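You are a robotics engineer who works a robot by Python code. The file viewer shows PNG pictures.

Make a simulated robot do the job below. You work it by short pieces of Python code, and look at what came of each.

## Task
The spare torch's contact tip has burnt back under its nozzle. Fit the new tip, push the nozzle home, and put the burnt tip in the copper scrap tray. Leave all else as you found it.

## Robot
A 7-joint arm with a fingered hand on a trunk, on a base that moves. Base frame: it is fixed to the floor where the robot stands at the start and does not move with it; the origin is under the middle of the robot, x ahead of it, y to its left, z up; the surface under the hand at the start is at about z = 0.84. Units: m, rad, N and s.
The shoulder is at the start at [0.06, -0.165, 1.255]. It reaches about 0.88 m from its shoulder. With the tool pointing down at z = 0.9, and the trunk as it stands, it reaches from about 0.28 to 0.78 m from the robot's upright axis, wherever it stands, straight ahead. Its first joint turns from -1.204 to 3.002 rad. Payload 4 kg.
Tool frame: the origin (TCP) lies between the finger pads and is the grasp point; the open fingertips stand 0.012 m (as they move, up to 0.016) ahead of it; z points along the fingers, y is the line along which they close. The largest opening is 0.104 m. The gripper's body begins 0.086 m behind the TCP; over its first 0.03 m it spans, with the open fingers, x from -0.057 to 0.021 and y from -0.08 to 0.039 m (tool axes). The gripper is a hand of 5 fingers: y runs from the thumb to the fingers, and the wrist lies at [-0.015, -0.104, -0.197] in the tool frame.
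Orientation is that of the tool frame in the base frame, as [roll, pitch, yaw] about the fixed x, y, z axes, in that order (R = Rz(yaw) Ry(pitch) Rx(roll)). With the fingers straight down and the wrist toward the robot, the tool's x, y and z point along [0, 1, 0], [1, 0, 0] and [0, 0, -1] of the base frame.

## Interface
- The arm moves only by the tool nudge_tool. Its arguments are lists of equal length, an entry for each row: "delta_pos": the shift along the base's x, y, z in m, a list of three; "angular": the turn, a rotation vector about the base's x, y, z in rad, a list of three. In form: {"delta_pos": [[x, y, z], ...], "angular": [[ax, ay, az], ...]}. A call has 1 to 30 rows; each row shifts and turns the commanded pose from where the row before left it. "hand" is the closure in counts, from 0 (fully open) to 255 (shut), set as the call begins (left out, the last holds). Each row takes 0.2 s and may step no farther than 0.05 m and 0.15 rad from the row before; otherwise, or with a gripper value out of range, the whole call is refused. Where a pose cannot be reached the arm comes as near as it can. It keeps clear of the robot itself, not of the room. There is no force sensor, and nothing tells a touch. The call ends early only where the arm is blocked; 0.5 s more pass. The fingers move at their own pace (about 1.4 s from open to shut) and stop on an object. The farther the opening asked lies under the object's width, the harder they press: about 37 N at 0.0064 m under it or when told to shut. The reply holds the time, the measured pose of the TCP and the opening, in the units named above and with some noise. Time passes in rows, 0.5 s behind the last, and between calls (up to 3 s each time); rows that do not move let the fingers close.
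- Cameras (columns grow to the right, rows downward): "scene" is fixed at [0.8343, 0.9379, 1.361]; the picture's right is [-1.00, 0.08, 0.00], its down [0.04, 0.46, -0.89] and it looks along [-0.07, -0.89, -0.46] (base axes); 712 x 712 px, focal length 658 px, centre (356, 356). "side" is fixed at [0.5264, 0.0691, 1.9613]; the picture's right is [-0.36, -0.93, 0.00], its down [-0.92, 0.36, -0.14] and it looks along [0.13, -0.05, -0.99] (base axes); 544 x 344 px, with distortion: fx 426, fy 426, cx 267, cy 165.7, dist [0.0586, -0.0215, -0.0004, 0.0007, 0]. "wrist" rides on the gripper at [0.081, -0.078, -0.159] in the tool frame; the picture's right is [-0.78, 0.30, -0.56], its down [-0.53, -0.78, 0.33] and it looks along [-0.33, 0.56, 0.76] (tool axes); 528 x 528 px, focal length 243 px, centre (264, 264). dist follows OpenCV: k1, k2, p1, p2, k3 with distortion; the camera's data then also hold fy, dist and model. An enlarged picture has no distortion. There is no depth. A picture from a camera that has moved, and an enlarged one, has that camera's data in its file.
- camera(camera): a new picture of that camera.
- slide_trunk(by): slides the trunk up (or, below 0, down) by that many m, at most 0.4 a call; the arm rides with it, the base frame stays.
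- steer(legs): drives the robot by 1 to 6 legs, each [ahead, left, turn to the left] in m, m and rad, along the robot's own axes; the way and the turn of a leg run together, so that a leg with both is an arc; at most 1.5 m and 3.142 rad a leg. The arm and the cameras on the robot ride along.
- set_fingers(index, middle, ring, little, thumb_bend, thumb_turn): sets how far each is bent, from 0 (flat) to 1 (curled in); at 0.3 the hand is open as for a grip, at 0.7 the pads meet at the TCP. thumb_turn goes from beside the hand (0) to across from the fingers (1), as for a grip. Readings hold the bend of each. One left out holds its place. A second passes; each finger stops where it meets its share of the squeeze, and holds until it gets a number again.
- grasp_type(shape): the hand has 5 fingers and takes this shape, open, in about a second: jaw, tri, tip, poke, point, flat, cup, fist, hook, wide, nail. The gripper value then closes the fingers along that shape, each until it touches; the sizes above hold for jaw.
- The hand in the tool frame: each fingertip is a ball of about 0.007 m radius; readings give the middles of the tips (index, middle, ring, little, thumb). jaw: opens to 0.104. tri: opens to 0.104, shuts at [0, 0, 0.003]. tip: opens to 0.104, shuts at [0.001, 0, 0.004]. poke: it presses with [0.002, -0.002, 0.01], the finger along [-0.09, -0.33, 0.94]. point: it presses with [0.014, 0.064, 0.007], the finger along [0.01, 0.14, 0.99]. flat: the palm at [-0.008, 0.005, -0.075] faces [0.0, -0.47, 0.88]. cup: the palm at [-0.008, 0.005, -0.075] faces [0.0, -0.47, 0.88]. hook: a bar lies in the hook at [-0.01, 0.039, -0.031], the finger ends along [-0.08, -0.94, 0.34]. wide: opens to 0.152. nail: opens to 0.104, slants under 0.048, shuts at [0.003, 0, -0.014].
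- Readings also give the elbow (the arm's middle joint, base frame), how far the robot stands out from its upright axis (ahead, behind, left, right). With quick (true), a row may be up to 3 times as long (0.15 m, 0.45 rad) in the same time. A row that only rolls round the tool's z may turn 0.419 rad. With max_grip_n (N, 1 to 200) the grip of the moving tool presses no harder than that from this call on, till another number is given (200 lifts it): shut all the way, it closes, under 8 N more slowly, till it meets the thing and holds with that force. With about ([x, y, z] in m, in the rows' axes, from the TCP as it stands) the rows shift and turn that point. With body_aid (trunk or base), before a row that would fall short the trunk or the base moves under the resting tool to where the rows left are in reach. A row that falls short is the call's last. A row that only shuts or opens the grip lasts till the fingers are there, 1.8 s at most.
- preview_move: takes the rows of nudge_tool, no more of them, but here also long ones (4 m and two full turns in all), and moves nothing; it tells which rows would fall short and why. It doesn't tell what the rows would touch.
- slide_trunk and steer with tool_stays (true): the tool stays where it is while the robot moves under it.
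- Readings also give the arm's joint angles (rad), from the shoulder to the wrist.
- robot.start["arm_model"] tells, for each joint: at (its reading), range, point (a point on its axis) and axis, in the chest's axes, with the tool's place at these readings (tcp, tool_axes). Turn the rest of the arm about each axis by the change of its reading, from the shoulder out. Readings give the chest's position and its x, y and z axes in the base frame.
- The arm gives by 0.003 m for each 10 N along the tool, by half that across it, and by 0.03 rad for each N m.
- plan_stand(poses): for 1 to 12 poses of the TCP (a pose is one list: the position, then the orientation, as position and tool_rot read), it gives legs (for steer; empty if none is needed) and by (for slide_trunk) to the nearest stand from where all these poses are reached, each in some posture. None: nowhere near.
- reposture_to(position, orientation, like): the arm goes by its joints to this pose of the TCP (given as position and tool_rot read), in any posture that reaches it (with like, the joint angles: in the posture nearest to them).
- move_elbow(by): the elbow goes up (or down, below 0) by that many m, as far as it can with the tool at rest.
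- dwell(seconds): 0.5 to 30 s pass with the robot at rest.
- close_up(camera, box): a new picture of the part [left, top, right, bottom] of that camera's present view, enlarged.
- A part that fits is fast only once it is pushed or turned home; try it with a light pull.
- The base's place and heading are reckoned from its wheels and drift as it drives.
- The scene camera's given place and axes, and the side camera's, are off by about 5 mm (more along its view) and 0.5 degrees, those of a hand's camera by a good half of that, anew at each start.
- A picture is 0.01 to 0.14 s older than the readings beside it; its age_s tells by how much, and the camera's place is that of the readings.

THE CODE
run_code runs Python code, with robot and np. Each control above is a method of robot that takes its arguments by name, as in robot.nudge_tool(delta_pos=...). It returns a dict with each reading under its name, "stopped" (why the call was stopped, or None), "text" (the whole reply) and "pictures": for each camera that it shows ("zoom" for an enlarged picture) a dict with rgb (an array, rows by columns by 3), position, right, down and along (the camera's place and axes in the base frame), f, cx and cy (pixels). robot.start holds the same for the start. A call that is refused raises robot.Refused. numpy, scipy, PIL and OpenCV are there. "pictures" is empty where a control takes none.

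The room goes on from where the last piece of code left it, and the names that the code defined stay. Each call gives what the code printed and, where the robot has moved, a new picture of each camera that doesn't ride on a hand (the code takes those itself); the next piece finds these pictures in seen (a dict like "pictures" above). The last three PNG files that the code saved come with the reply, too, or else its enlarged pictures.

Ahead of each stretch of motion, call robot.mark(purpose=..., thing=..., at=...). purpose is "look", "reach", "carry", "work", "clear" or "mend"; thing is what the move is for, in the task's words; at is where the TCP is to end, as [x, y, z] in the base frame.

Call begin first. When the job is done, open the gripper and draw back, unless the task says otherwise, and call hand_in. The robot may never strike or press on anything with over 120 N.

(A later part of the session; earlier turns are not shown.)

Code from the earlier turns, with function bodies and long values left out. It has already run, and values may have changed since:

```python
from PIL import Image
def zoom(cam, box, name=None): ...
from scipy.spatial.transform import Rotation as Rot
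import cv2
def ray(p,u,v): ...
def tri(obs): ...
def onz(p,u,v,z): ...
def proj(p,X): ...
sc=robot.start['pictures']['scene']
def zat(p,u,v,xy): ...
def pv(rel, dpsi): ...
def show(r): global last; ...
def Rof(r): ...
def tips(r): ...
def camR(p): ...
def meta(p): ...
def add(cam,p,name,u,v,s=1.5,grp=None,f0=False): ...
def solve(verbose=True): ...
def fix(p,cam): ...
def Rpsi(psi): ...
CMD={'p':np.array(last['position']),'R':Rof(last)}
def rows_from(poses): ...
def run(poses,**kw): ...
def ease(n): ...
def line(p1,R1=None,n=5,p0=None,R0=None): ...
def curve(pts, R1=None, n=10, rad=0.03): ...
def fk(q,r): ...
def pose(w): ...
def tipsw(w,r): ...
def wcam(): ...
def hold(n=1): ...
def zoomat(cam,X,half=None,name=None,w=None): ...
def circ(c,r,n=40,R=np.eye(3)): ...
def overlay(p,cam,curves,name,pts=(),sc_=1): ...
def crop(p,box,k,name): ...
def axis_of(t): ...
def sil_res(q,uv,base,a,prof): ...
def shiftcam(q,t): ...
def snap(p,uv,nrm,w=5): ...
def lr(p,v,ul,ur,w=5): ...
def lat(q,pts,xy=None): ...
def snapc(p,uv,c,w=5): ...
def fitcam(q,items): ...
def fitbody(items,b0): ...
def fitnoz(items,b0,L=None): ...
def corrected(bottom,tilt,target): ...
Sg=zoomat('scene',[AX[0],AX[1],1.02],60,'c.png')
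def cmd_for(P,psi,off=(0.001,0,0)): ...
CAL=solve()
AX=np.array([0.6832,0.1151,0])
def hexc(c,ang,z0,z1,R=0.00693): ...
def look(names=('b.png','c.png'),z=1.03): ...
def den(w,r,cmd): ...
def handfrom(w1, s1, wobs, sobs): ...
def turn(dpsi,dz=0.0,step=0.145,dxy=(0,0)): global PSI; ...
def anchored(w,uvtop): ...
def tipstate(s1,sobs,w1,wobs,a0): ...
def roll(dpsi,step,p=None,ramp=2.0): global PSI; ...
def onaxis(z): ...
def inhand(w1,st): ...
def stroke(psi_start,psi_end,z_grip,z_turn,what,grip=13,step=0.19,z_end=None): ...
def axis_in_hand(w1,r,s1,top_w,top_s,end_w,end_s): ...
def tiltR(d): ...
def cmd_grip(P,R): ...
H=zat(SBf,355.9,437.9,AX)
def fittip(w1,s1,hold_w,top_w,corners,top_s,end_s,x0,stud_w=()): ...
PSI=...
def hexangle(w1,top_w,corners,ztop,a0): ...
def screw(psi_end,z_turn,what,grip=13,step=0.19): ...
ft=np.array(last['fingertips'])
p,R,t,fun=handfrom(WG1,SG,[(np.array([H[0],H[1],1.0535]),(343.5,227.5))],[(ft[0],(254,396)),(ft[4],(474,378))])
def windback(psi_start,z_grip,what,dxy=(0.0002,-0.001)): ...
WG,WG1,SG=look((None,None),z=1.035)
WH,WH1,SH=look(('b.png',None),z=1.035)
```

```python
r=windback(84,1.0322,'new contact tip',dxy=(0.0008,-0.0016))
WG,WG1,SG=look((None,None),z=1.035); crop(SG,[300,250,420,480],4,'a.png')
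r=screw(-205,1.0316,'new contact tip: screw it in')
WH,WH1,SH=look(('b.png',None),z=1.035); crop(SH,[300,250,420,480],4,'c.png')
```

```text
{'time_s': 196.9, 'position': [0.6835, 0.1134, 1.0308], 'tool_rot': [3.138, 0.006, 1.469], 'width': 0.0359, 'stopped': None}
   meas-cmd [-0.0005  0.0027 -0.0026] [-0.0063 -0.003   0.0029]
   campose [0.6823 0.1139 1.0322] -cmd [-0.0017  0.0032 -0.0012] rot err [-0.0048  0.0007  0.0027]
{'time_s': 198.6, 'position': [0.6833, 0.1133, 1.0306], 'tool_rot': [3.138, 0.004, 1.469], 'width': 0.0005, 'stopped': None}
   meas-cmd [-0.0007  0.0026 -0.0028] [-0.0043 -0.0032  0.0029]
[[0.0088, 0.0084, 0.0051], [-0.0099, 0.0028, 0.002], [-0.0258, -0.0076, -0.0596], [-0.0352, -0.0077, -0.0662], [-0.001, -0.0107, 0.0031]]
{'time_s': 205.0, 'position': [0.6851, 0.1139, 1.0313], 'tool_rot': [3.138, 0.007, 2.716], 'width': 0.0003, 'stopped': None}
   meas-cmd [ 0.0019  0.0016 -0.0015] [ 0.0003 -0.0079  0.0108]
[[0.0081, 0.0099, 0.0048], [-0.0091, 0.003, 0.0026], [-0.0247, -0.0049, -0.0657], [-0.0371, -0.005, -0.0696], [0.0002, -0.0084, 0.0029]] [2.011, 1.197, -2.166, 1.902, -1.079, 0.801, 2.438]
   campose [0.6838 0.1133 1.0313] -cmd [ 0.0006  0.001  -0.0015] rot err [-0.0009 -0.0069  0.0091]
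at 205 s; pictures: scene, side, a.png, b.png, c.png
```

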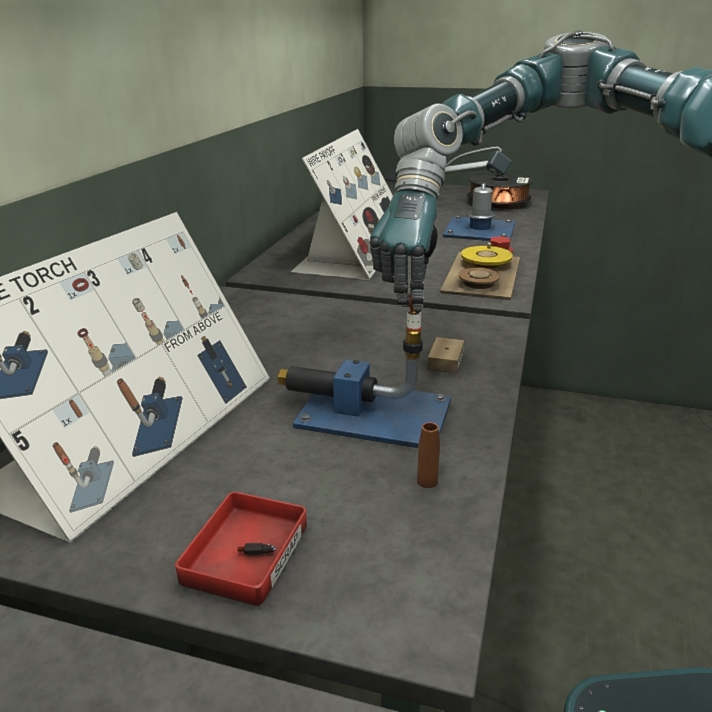

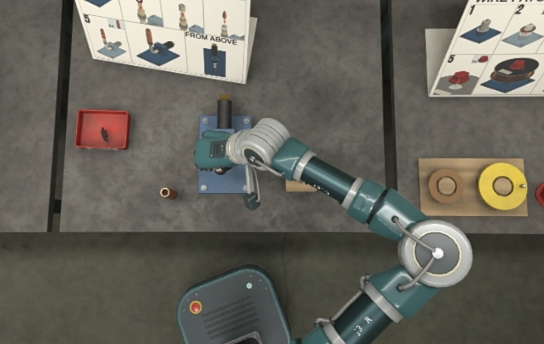

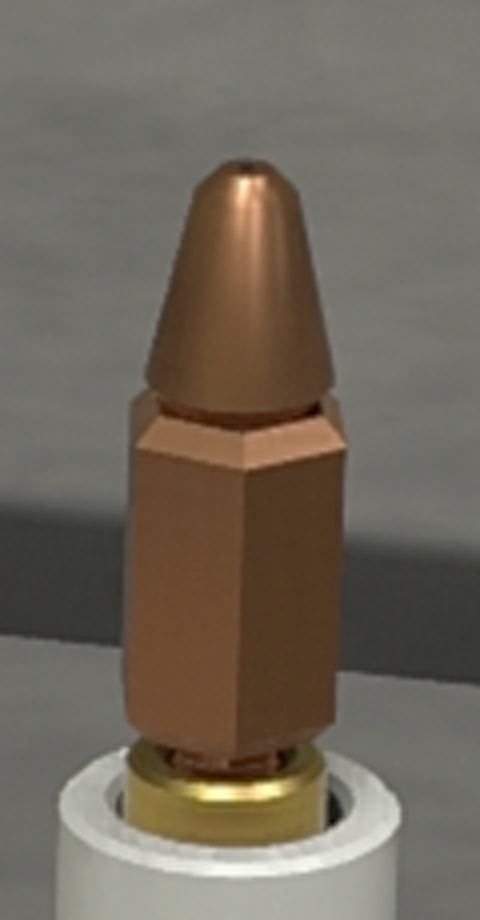

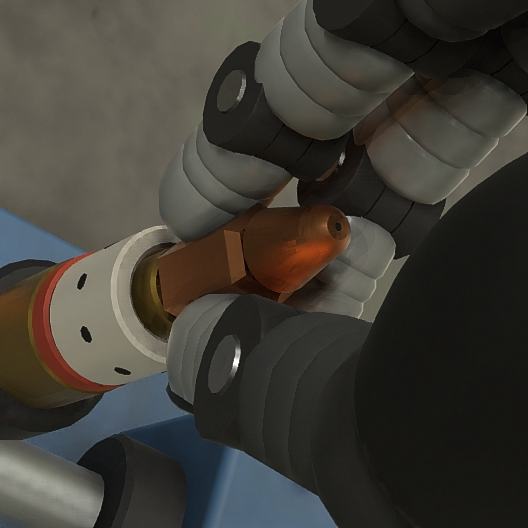

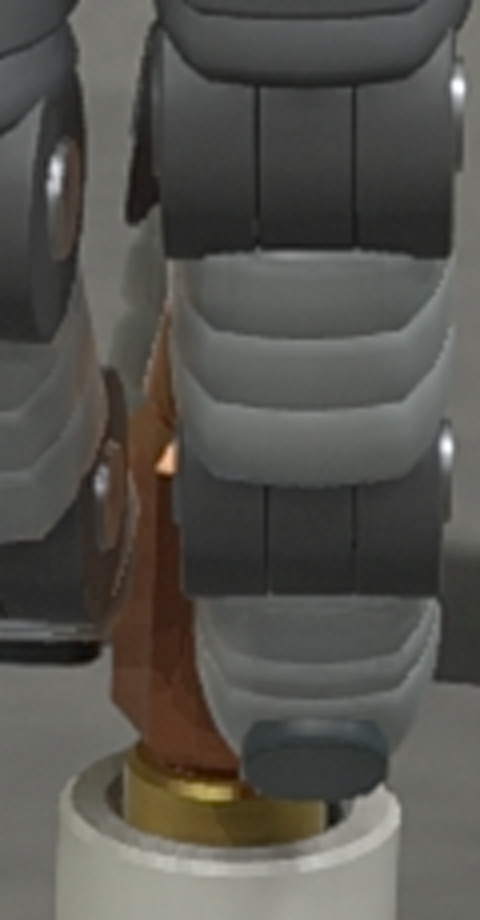

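```python
r=windback(100,1.0316,'new contact tip',dxy=(0.0005,-0.0006))
WG,WG1,SG=look(z=1.035); crop(SG,[300,250,420,480],4,'a.png')
print(proj(fix(SG,'scene'),tipsw(den(WG,last,CMD['p']),last)))
```

```text
{'time_s': 210.5, 'position': [0.6833, 0.1151, 1.0318], 'tool_rot': [3.135, 0.002, 1.754], 'width': 0.0356, 'stopped': None}
   meas-cmd [-0.0004  0.0034 -0.001 ] [-0.0008 -0.0068  0.0087]
   campose [0.6839 0.1148 1.031 ] -cmd [ 0.0002  0.0031 -0.0018] rot err [-0.0002 -0.0051  0.0072]
[[261.6068 414.6794]
 [237.4867 388.1052]
 [358.9852 108.9702]
 [347.1173  59.4878]
 [464.004  375.4433]]
at 211 s; pictures: scene, side, b.png, c.png, a.png
```

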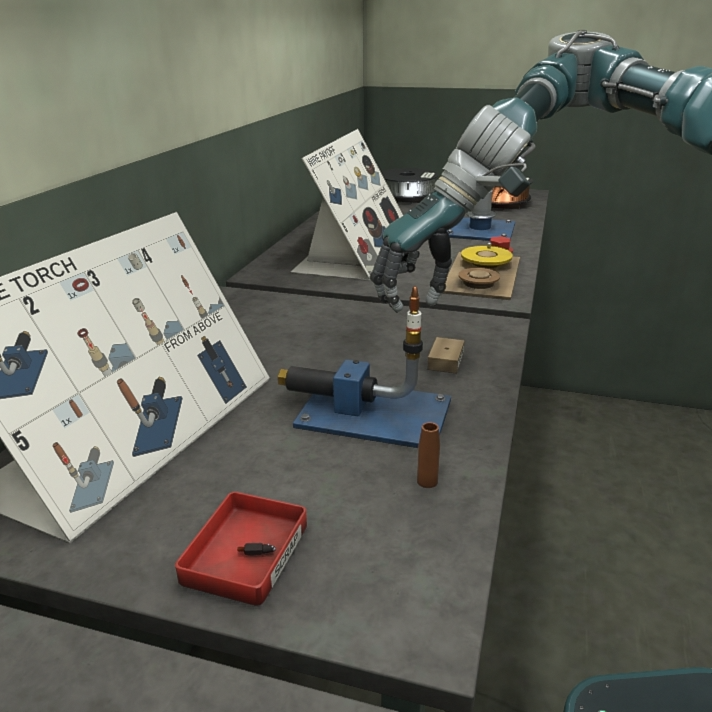

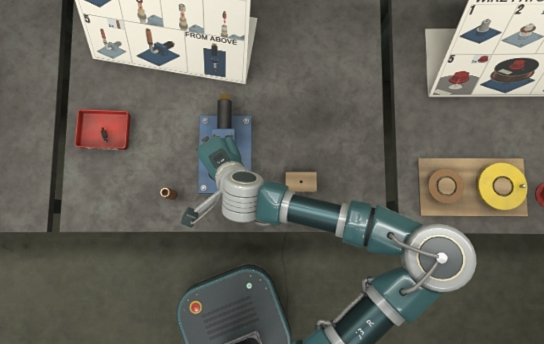

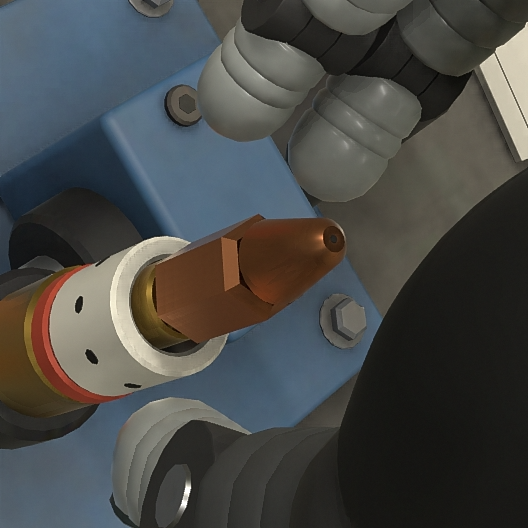

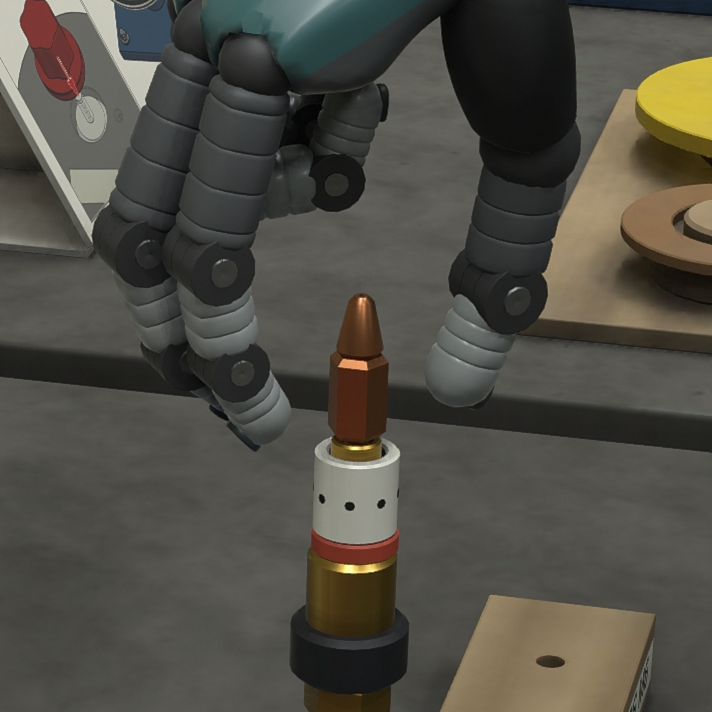

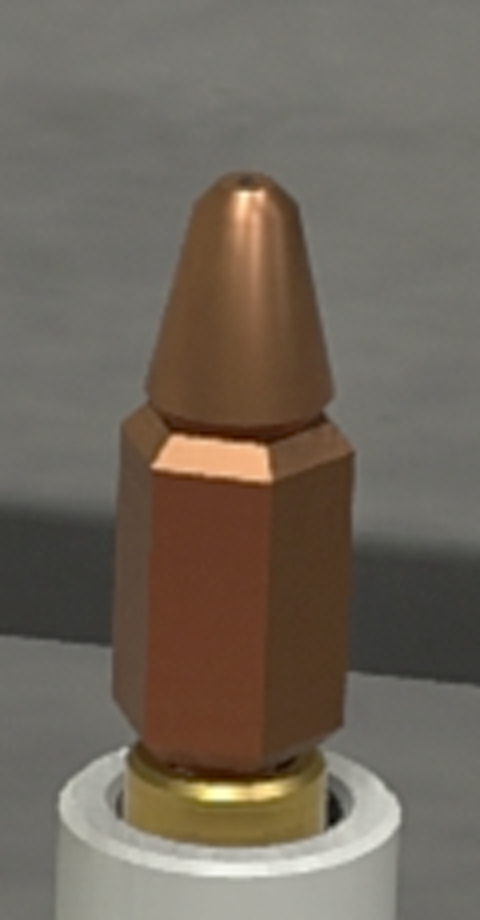

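```python
print(Sg['cy'],SG['cy'],Sg['cx'],SG['cx'])
dv=SG['cy']-Sg['cy']
A=Sg['rgb'][int(250-dv+0.5):int(250-dv+0.5)+230,300:420]; B=SG['rgb'][250:480,300:420]
im=cv2.resize(np.hstack([A,B]),None,fx=4,fy=4,interpolation=cv2.INTER_CUBIC); Image.fromarray(np.clip(255*(im/255.)**0.65,0,255).astype(np.uint8)).save('a.png')
zt=zat(fix(SG,'scene'),361.6,294.9,AX)[2]; print(zt)
az=hexangle(WG1,(333,238),[(0,0.0156,(222,237)),(1,0.0156,(225,291)),(2,0.0156,(268,318)),(0,0.0326,(156,263)),(1,0.0326,(159,314))],zt,98)
ft=np.array(last['fingertips'])
p,R,t,fun=handfrom(WG1,SG,[(np.array([H[0],H[1],zt]),(333,238))],[(ft[0],(262,416)),(ft[4],(460,374))])
print(p,t,fun,p-CMD['p']); print('hex in tool',R.T@(np.array([H[0],H[1],zt-0.024])-p))
```

```text
640.8 706.1 11.9 11.9
1.051023196500228
corner az 96.8 [ 0.6 -0.3 -0.3 -0.4  0.1 -0.3 -0.3  0.4 -0.2  0.4 -0.3  0.5 -0.3 -0.2  0.7] hex in tool [ 0.0007 -0.0001  0.005 ]
[0.684  0.1141 1.0313] [ 0.0001 -0.0007  0.0003] [ 0.0869 -0.0092 -0.5985 -0.4087  0.4763  0.2906  0.069  -0.356   0.1723] [ 0.0003  0.0024 -0.0015]
hex in tool [ 0.0011 -0.0006  0.0043]
at 211 s; pictures: a.png
```

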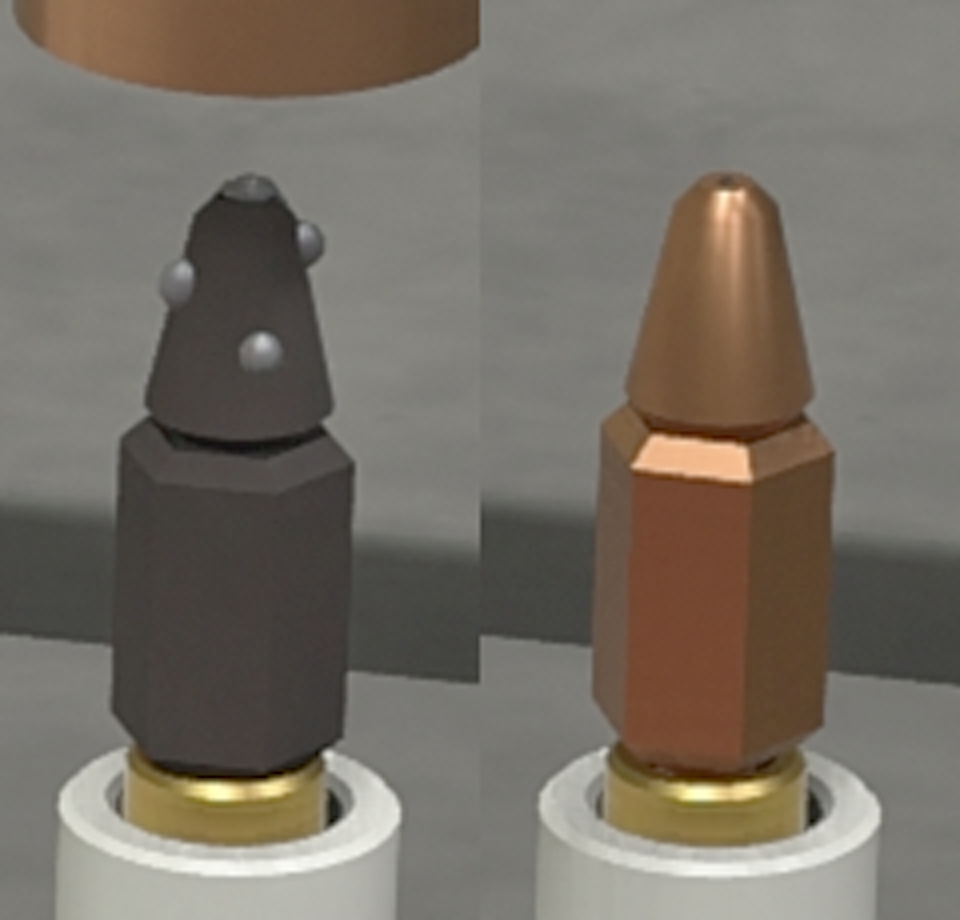

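```python
robot.mark(purpose='work',thing='new contact tip: screw it home',at=[AX[0],AX[1],1.031])
r=run(line(CMD['p']+[-0.0005,0.0009,0],n=1)+[(CMD['p']+[-0.0005,0.0009,0],CMD['R'])],hand=255,max_grip_n=14); print(r['fingertips'])
WI,WI1,SI=look(('a.png',None),z=1.035)
```

```text
{'time_s': 211.4, 'position': [0.6838, 0.1155, 1.0327], 'tool_rot': [3.134, -0.001, 1.751], 'width': 0.0137, 'stopped': None}
   meas-cmd [ 0.0006  0.0029 -0.0001] [ 0.0023 -0.0073  0.0057]
[[0.0077, 0.0134, 0.0038], [-0.0091, 0.0104, 0.0032], [-0.0245, -0.0073, -0.0546], [-0.0361, -0.0083, -0.0626], [0.0003, -0.017, 0.003]]
   campose [0.6832 0.1163 1.0309] -cmd [-0.      0.0037 -0.0019] rot err [ 0.0035 -0.0028  0.0053]
at 212 s; pictures: scene, side, a.png
```

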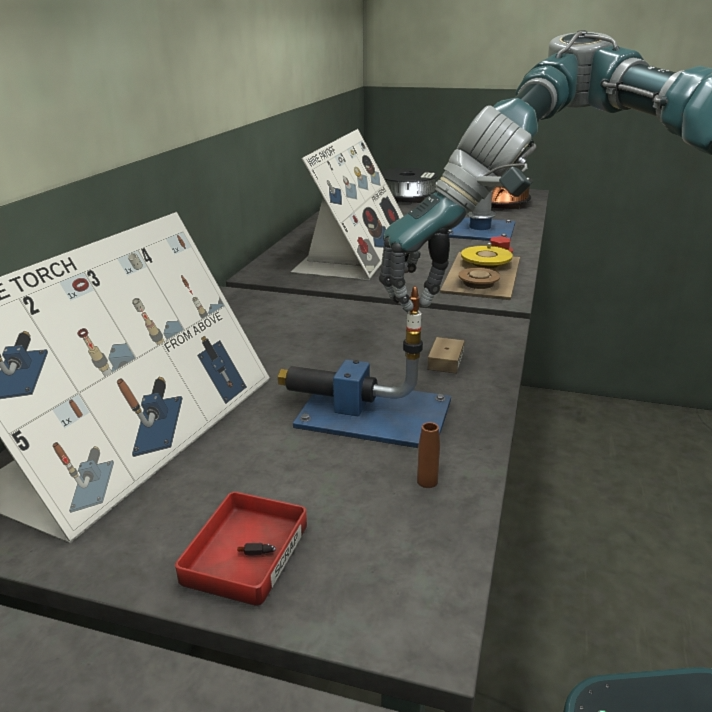

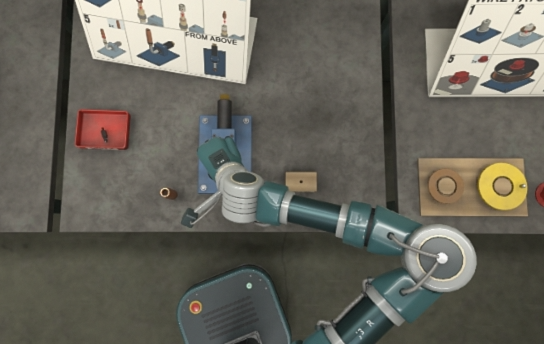

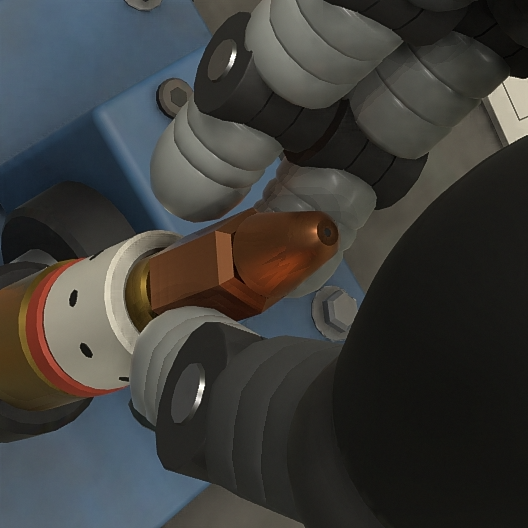

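```python
p=onaxis(1.0309); ps=hold(2)+line(p,n=1); ps+=roll(np.radians(-165)-PSI,0.18,p); print(len(ps))
r=run(ps); print(r['fingertips'],r['joint angles'])
WJ,WJ1,SJ=look(('b.png',None),z=1.035); crop(SJ,[300,250,420,480],4,'c.png')
```

```text
30
{'time_s': 218.3, 'position': [0.6842, 0.1153, 1.0309], 'tool_rot': [3.134, 0.003, -2.867], 'width': 0.0021, 'stopped': None}
   meas-cmd [ 0.001   0.003  -0.0012] [ 0.0081 -0.0009  0.0128]
[[0.0085, 0.0074, 0.0034], [-0.0097, 0.005, 0.0038], [-0.0243, -0.0038, -0.0653], [-0.037, -0.0051, -0.0696], [0.0016, -0.0098, 0.0037]] [1.911, 1.002, -2.121, 1.616, -0.719, 1.197, 1.613]
   campose [0.6858 0.1139 1.03  ] -cmd [ 0.0026  0.0016 -0.0021] rot err [ 0.0072 -0.0016  0.0123]
at 218 s; pictures: scene, side, b.png, c.png
```

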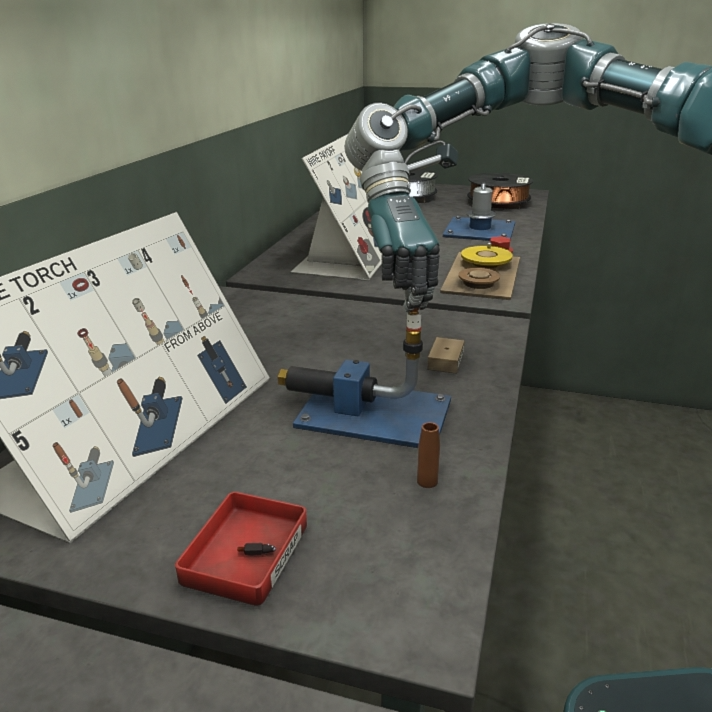

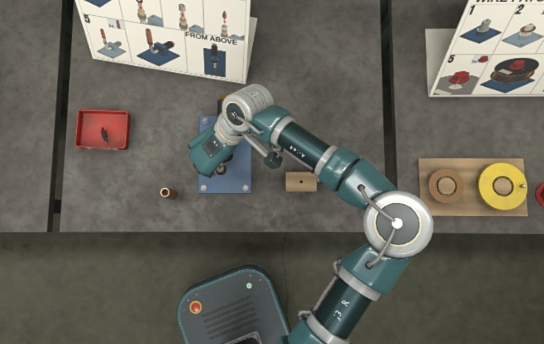

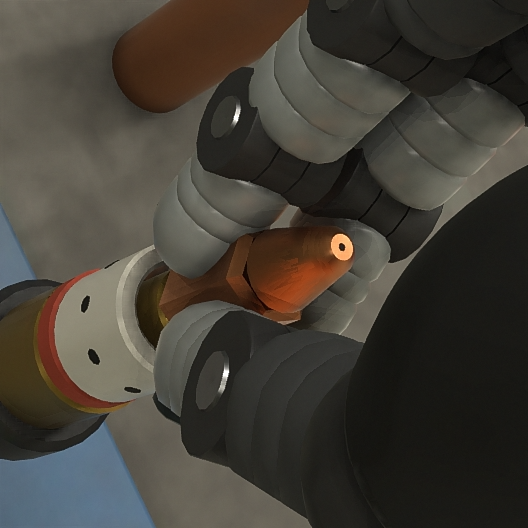

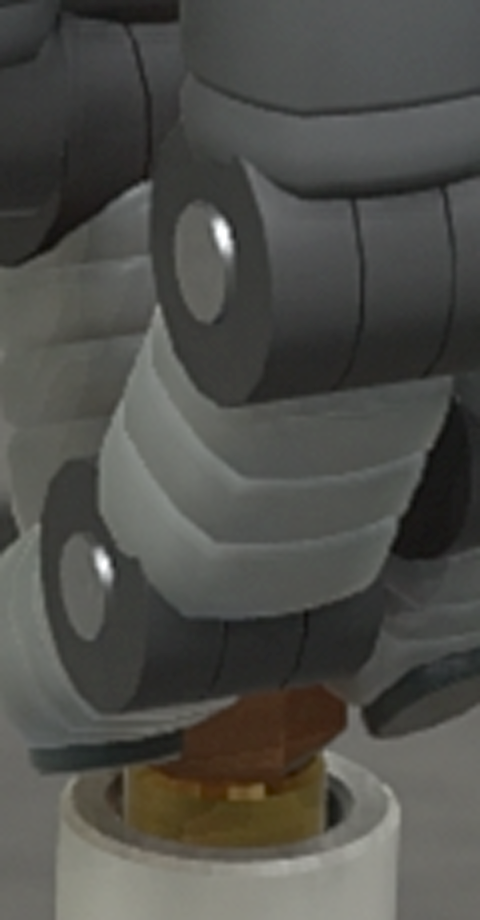

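```python
crop(WJ1,[140,190,380,350],4,'a.png')
robot.mark(purpose='work',thing='new contact tip: tighten it',at=[AX[0],AX[1],1.031])
ps=hold(1)+roll(np.radians(-207)-PSI,0.15)
r=run(ps,hand=255,max_grip_n=18); print(r['fingertips'],r['joint angles'])
WK,WK1,SK=look((None,None),z=1.035); crop(SK,[300,250,420,480],4,'c.png'); crop(WK1,[140,190,380,350],4,'b.png')
```

```text
{'time_s': 220.1, 'position': [0.6796, 0.1122, 1.0299], 'tool_rot': [-3.139, -0.002, 2.68], 'width': 0.0002, 'stopped': None}
   meas-cmd [-0.0036 -0.0001 -0.0022] [-0.0014  0.003   0.0096]
[[0.0085, 0.0037, 0.0029], [-0.0122, -0.0024, 0.0011], [-0.0253, -0.0036, -0.0657], [-0.037, -0.0051, -0.0696], [-0.0038, -0.0069, 0.0026]] [2.032, 1.196, -2.196, 1.913, -1.096, 0.787, 2.485]
   campose [0.6809 0.1107 1.0298] -cmd [-0.0023 -0.0016 -0.0023] rot err [-0.0048  0.0054  0.0105]
at 220 s; pictures: scene, side, a.png, c.png, b.png
```

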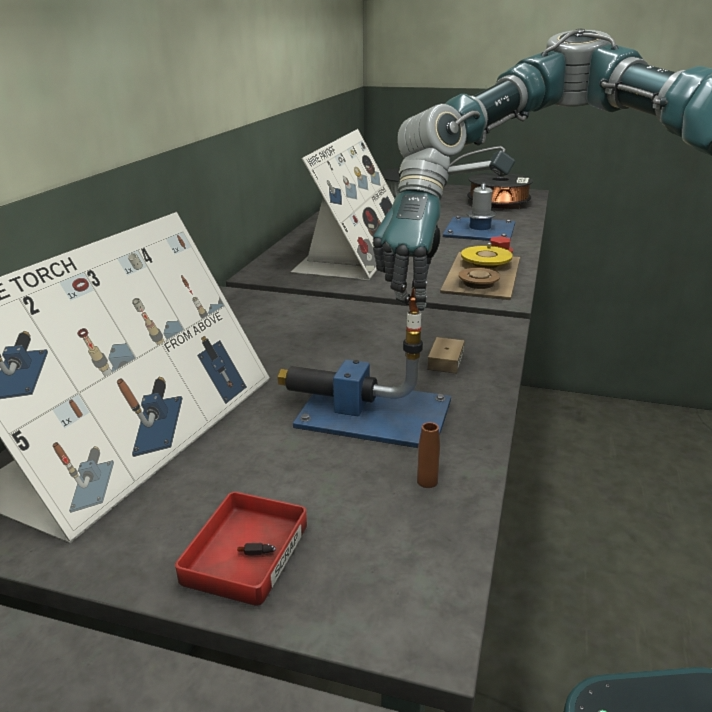

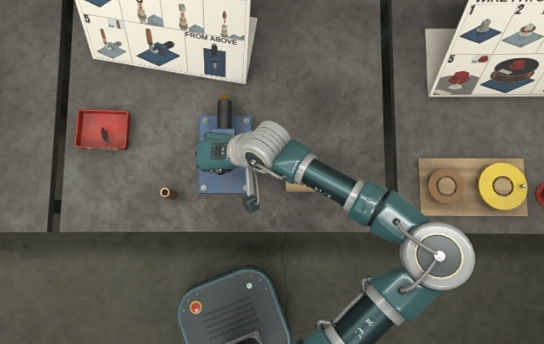

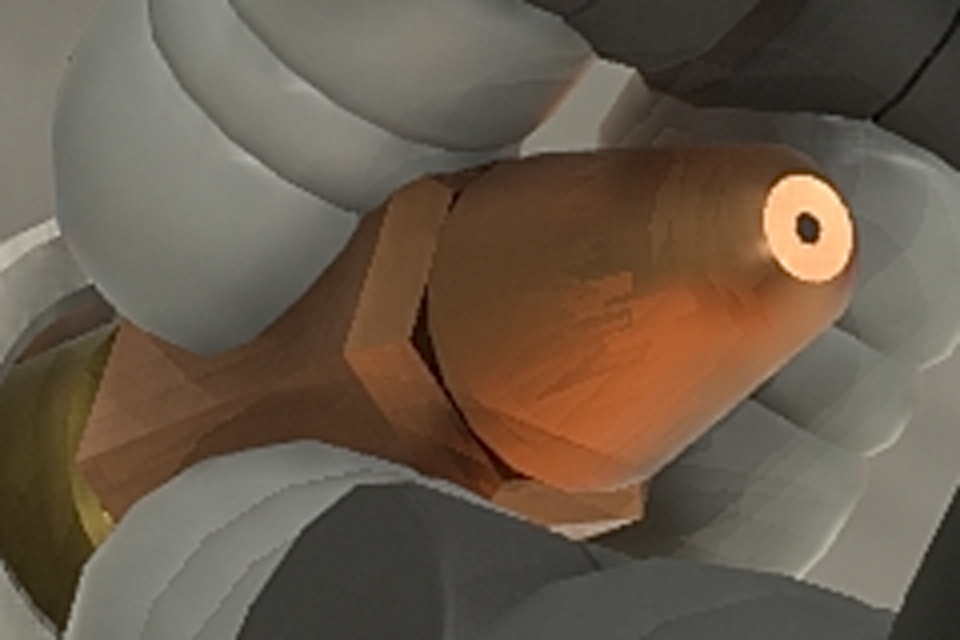

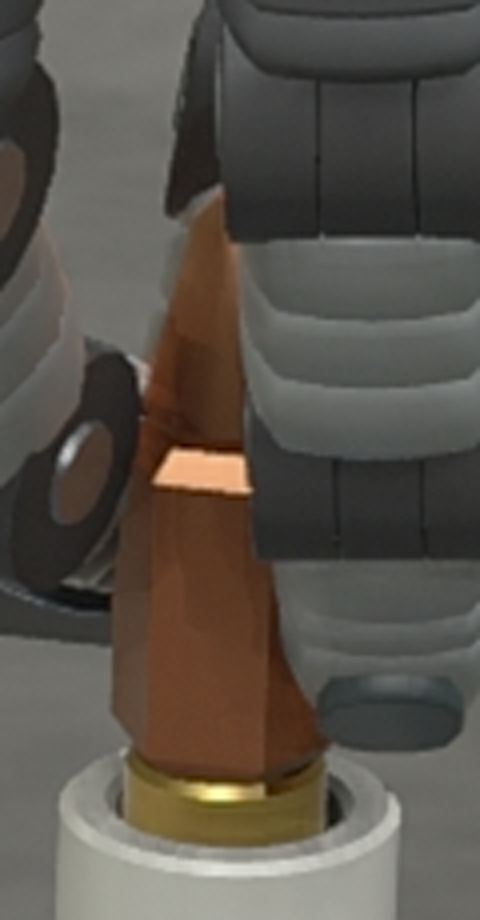

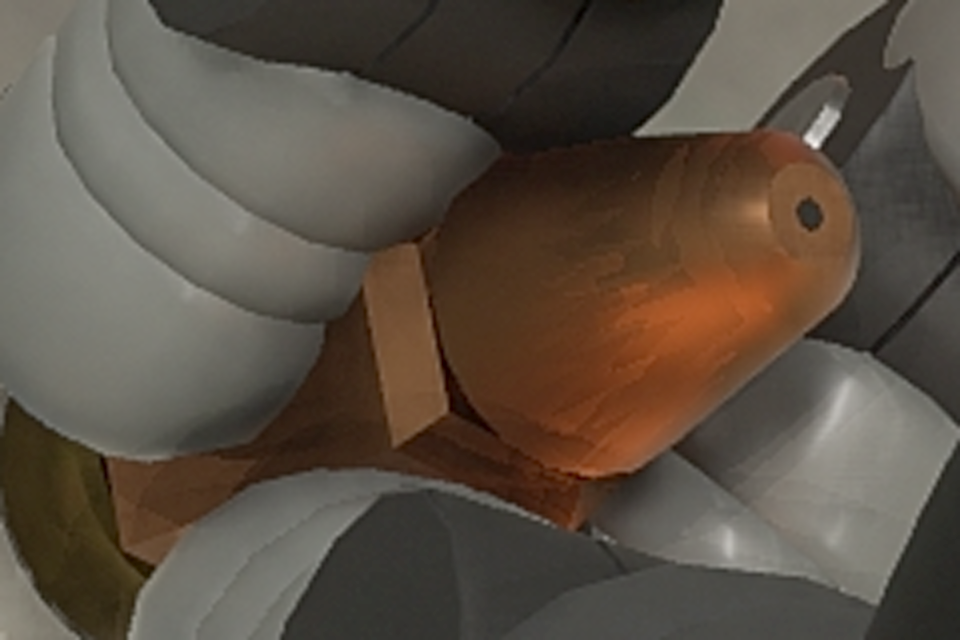

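```python
robot.mark(purpose='clear',thing='new contact tip',at=[AX[0],AX[1],1.08])
c=CMD['p'].copy()
r=run(hold(3)+line(c+[0,0,0.05],n=4),hand=130); print(r['fingertips'])
u,v=proj(fix(sc,'scene'),[AX[0],AX[1],1.02])
# same box as the picture of the old tip
l=int(round(356-(Sg['cx'])/ (712/120))); t_=int(round(356-(Sg['cy'])/(712/120))); print(l,t_)
SL=zoom('scene',[l,t_,l+120,t_+120]); print(SL['cx'],SL['cy'],Sg['cx'],Sg['cy'])
A=Sg['rgb'][215:415,310:410]; B=SL['rgb'][215:415,310:410]
im=cv2.resize(np.hstack([A,B]),None,fx=5,fy=5,interpolation=cv2.INTER_CUBIC); Image.fromarray(np.clip(255*(im/255.)**0.6,0,255).astype(np.uint8)).save('a.png')
WL=wcam(); WL1=zoomat('wrist',[AX[0],AX[1],1.03],44,'b.png',WL)
```

```text
{'time_s': 222.7, 'position': [0.6854, 0.1141, 1.0798], 'tool_rot': [3.138, 0.001, 2.679], 'width': 0.0519, 'stopped': None}
   meas-cmd [ 0.0022  0.0018 -0.0023] [ 0.0028 -0.0025  0.0086]
[[0.0081, 0.0333, 0.0036], [-0.0074, 0.0333, 0.0047], [-0.0251, -0.0071, -0.0548], [-0.036, -0.0083, -0.0614], [0.0007, -0.0337, 0.0026]]
354 248
11.9 640.8 11.9 640.8
   campose [0.6835 0.1136 1.0806] -cmd [ 0.0003  0.0013 -0.0015] rot err [-0.0002 -0.0014  0.0081]
at 223 s; pictures: scene, side, a.png, b.png
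```

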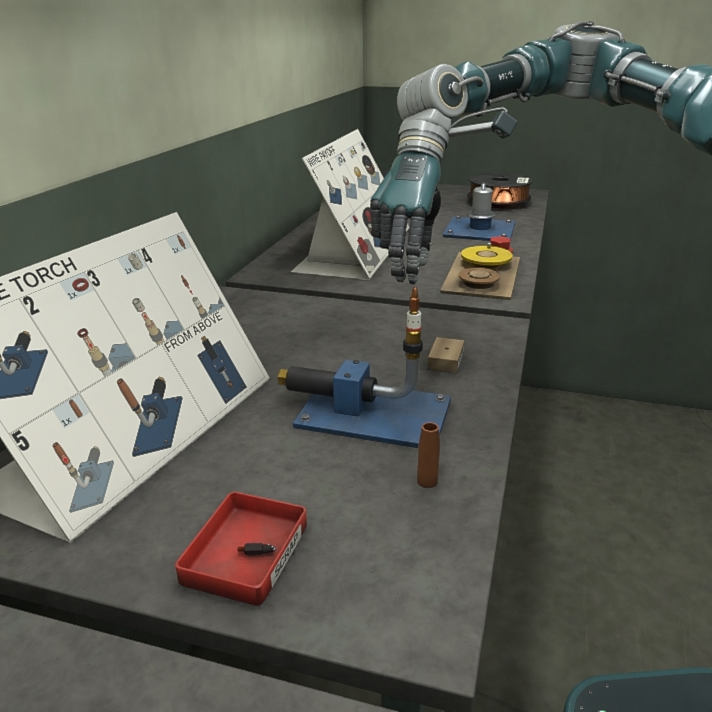

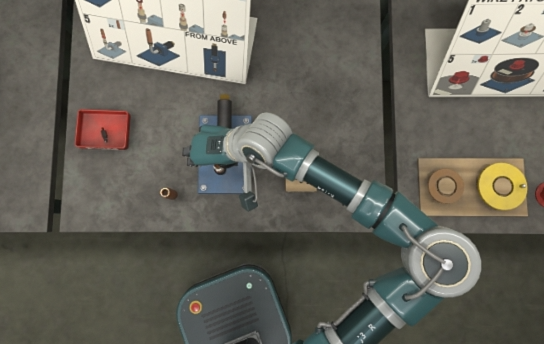

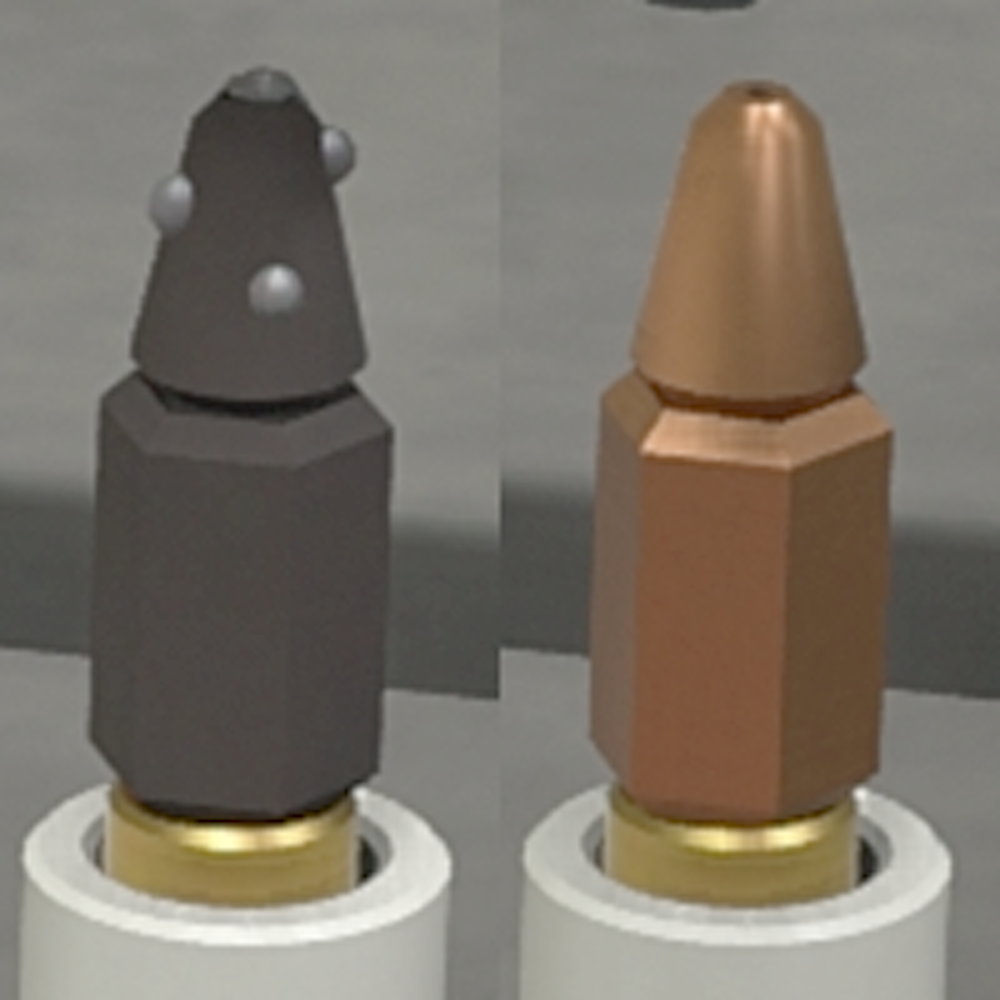

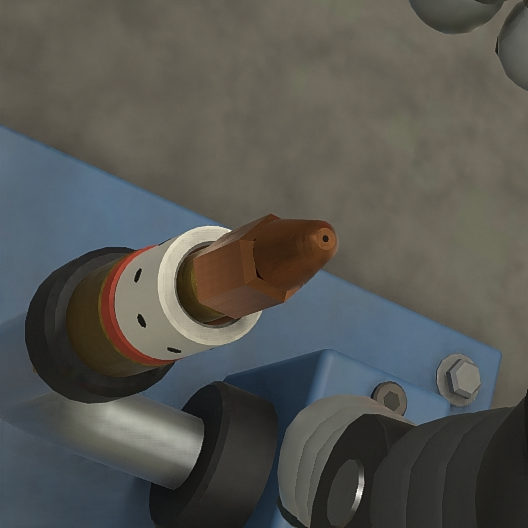

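```python
N2=CAL['L']['noz2']; BIAS=np.array([0.0002,0.0028,-0.0008])
d=np.array([0.0,0.04,-1.0]); TL=tiltR(d/np.linalg.norm(d))
R1=Rpsi(np.pi/2)@TL
g=np.array([N2[0],N2[1],N2[2]-0.0425])-R1@np.array([-0.0002,0.0,0.003])-BIAS
robot.mark(purpose='reach',thing='nozzle',at=[float(v) for v in g+BIAS])
n=24; nr=20
pos=[q for q,_ in curve([[0.684,0.17,1.10],[g[0],g[1],1.10],g+[0,0,0.06]],n=n,rad=[0.03,0.06])]
w=np.minimum(np.minimum(np.arange(1,nr+1),np.arange(nr,0,-1))/3,1); s=np.r_[np.cumsum(w)/w.sum(),np.ones(n-nr)]
tv=Rot.from_matrix(TL).as_rotvec()
ps=[(pos[i],Rpsi(PSI+(np.pi/2-PSI)*s[i])@Rot.from_rotvec(tv*s[i]).as_matrix()) for i in range(n)]
for i in range(0,n,2): print(pos[i],round(np.degrees(PSI+(np.pi/2-PSI)*s[i])))
dp,da=rows_from(ps); print(np.linalg.norm(dp,axis=1).max(),np.linalg.norm(da,axis=1).max())
pvw=robot.preview_move(delta_pos=dp,angular=da); print(pvw['text'][:200])
```

```text
[0.6833 0.1186 1.084 ] -202
[0.6835 0.1345 1.089 ] -174
[0.6838 0.1549 1.0948] -141
[0.684  0.1795 1.0989] -108
[0.6841 0.2075 1.1   ] -75
[0.6842 0.2367 1.0954] -42
[0.6843 0.2556 1.0726] -9
[0.6843 0.2604 1.0432] 24
[0.6843 0.2605 1.0152] 57
[0.6843 0.2605 0.9902] 84
[0.6843 0.2605 0.969 ] 90
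[0.6843 0.2605 0.9523] 90
0.015160798635162063 0.2879878320488694
every row is in reach
fingertips at the last pose, as now bent (base frame): [[0.717, 0.272, 0.942], [0.718, 0.256, 0.942], [0.675, 0.239, 1.0], [0.674, 0.228, 1.007], [0.651, 0.263, 0.941]]
at 223 s; pictures: scene, side
```

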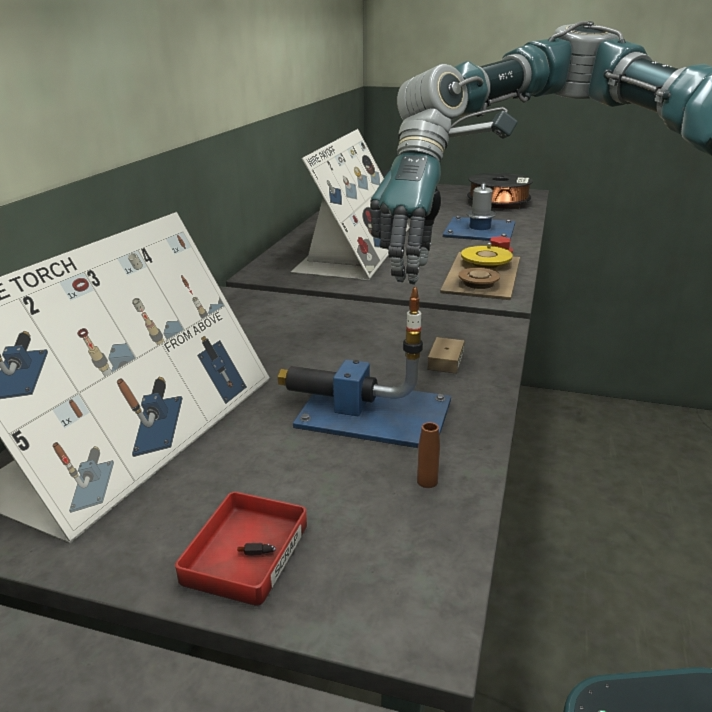

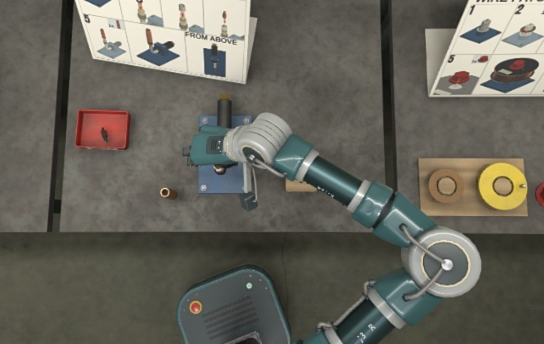

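```python
n=29; nr=20
pos=[q for q,_ in curve([[0.684,0.17,1.10],[g[0],g[1],1.10],g],n=n,rad=[0.03,0.06])]
s=np.r_[np.cumsum(w)/w.sum(),np.ones(n-nr)]
ps=[(pos[i],Rpsi(PSI+(np.pi/2-PSI)*s[i])@Rot.from_rotvec(tv*s[i]).as_matrix()) for i in range(n)]
print(pos[nr-1])
r=run(ps,quick=True); PSI=np.pi/2; print(r['fingertips'],r['elbow'])
WM=wcam(); WM1=zoomat('wrist',N2-[0,0,0.035],60,'b.png',WM); SM=zoomat('scene',N2-[0,0,0.04],60,'c.png')
print(proj(fix(SM,'scene'),tipsw(den(WM,last,CMD['p']),last)))
cs=[circ(N2,0.0106),circ(N2-[0,0,0.083],0.0134)]
overlay(den(WM1,last,CMD['p']),'wrist',cs,'a.png',tipsw(den(WM,last,CMD['p']),last)[[0,1,4]])
```

```text
[0.6843 0.2605 0.9772]
{'time_s': 229.5, 'position': [0.6841, 0.2624, 0.8862], 'tool_rot': [3.104, 0.002, 1.577], 'width': 0.0519, 'stopped': None}
   meas-cmd [-0.0002  0.0019  0.0004] [-0.002   0.0024  0.0062]
[[0.0081, 0.0333, 0.0036], [-0.0074, 0.0333, 0.0047], [-0.0251, -0.0071, -0.0548], [-0.036, -0.0083, -0.0614], [0.0007, -0.0337, 0.0026]] [0.5512, -0.0158, 1.2595]
   campose [0.684  0.2617 0.8858] -cmd [-0.0003  0.0013  0.0001] rot err [-0.0025  0.005   0.0061]
[[212.3564 397.6576]
 [200.5331 358.4947]
 [393.8669  71.0003]
 [391.7755  17.535 ]
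 [518.9728 362.7229]]
at 230 s; pictures: scene, side, b.png, c.png, a.png
```

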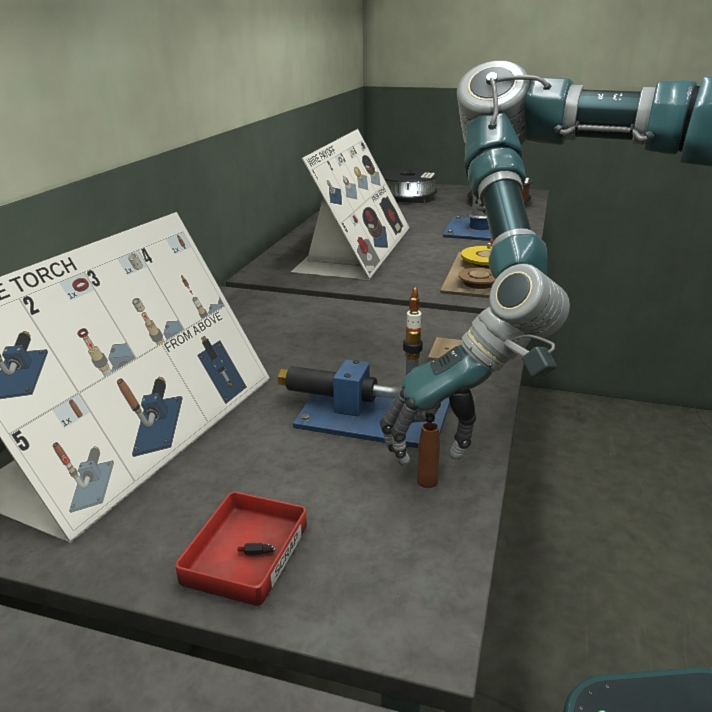

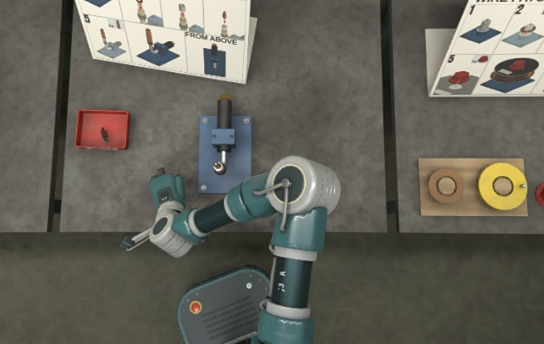

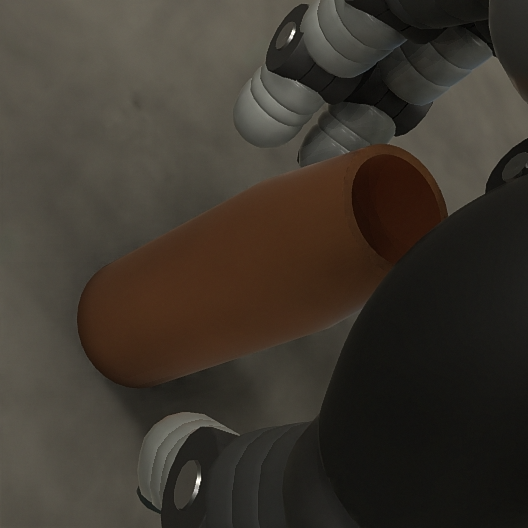

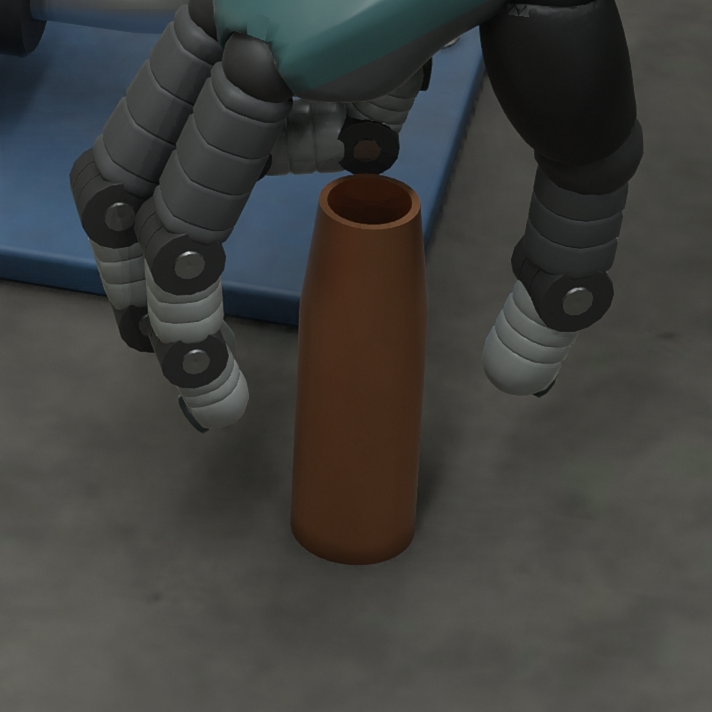

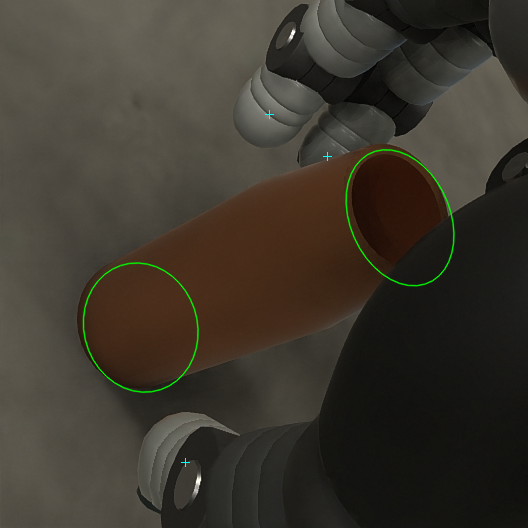

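```python
r=run(line(CMD['p']+[0.0003,0.0010,0],n=1),hand=165,max_grip_n=30)
r=run(hold(1),hand=255); print(r['fingertips'])
WN=wcam(); WN1=zoomat('wrist',N2-[0,0,0.035],60,'b.png',WN); SN=zoomat('scene',N2-[0,0,0.04],60,'c.png')
```

```text
{'time_s': 230.2, 'position': [0.6836, 0.2636, 0.8864], 'tool_rot': [3.104, 0.002, 1.577], 'width': 0.0384, 'stopped': None}
   meas-cmd [-0.001   0.0021  0.0006] [-0.002   0.0024  0.0062]
{'time_s': 231.4, 'position': [0.6833, 0.2635, 0.8861], 'tool_rot': [3.104, 0.001, 1.578], 'width': 0.0194, 'stopped': None}
   meas-cmd [-0.0013  0.002   0.0003] [-0.001   0.0024  0.0072]
[[0.0095, 0.0163, 0.0044], [-0.0086, 0.0165, 0.0035], [-0.0249, -0.0063, -0.0574], [-0.0365, -0.0083, -0.0631], [-0.0009, -0.0181, 0.0023]]
   campose [0.6839 0.2621 0.8848] -cmd [-0.0007  0.0006 -0.001 ] rot err [-0.0029  0.0062  0.0061]
at 231 s; pictures: scene, side, b.png, c.png
```

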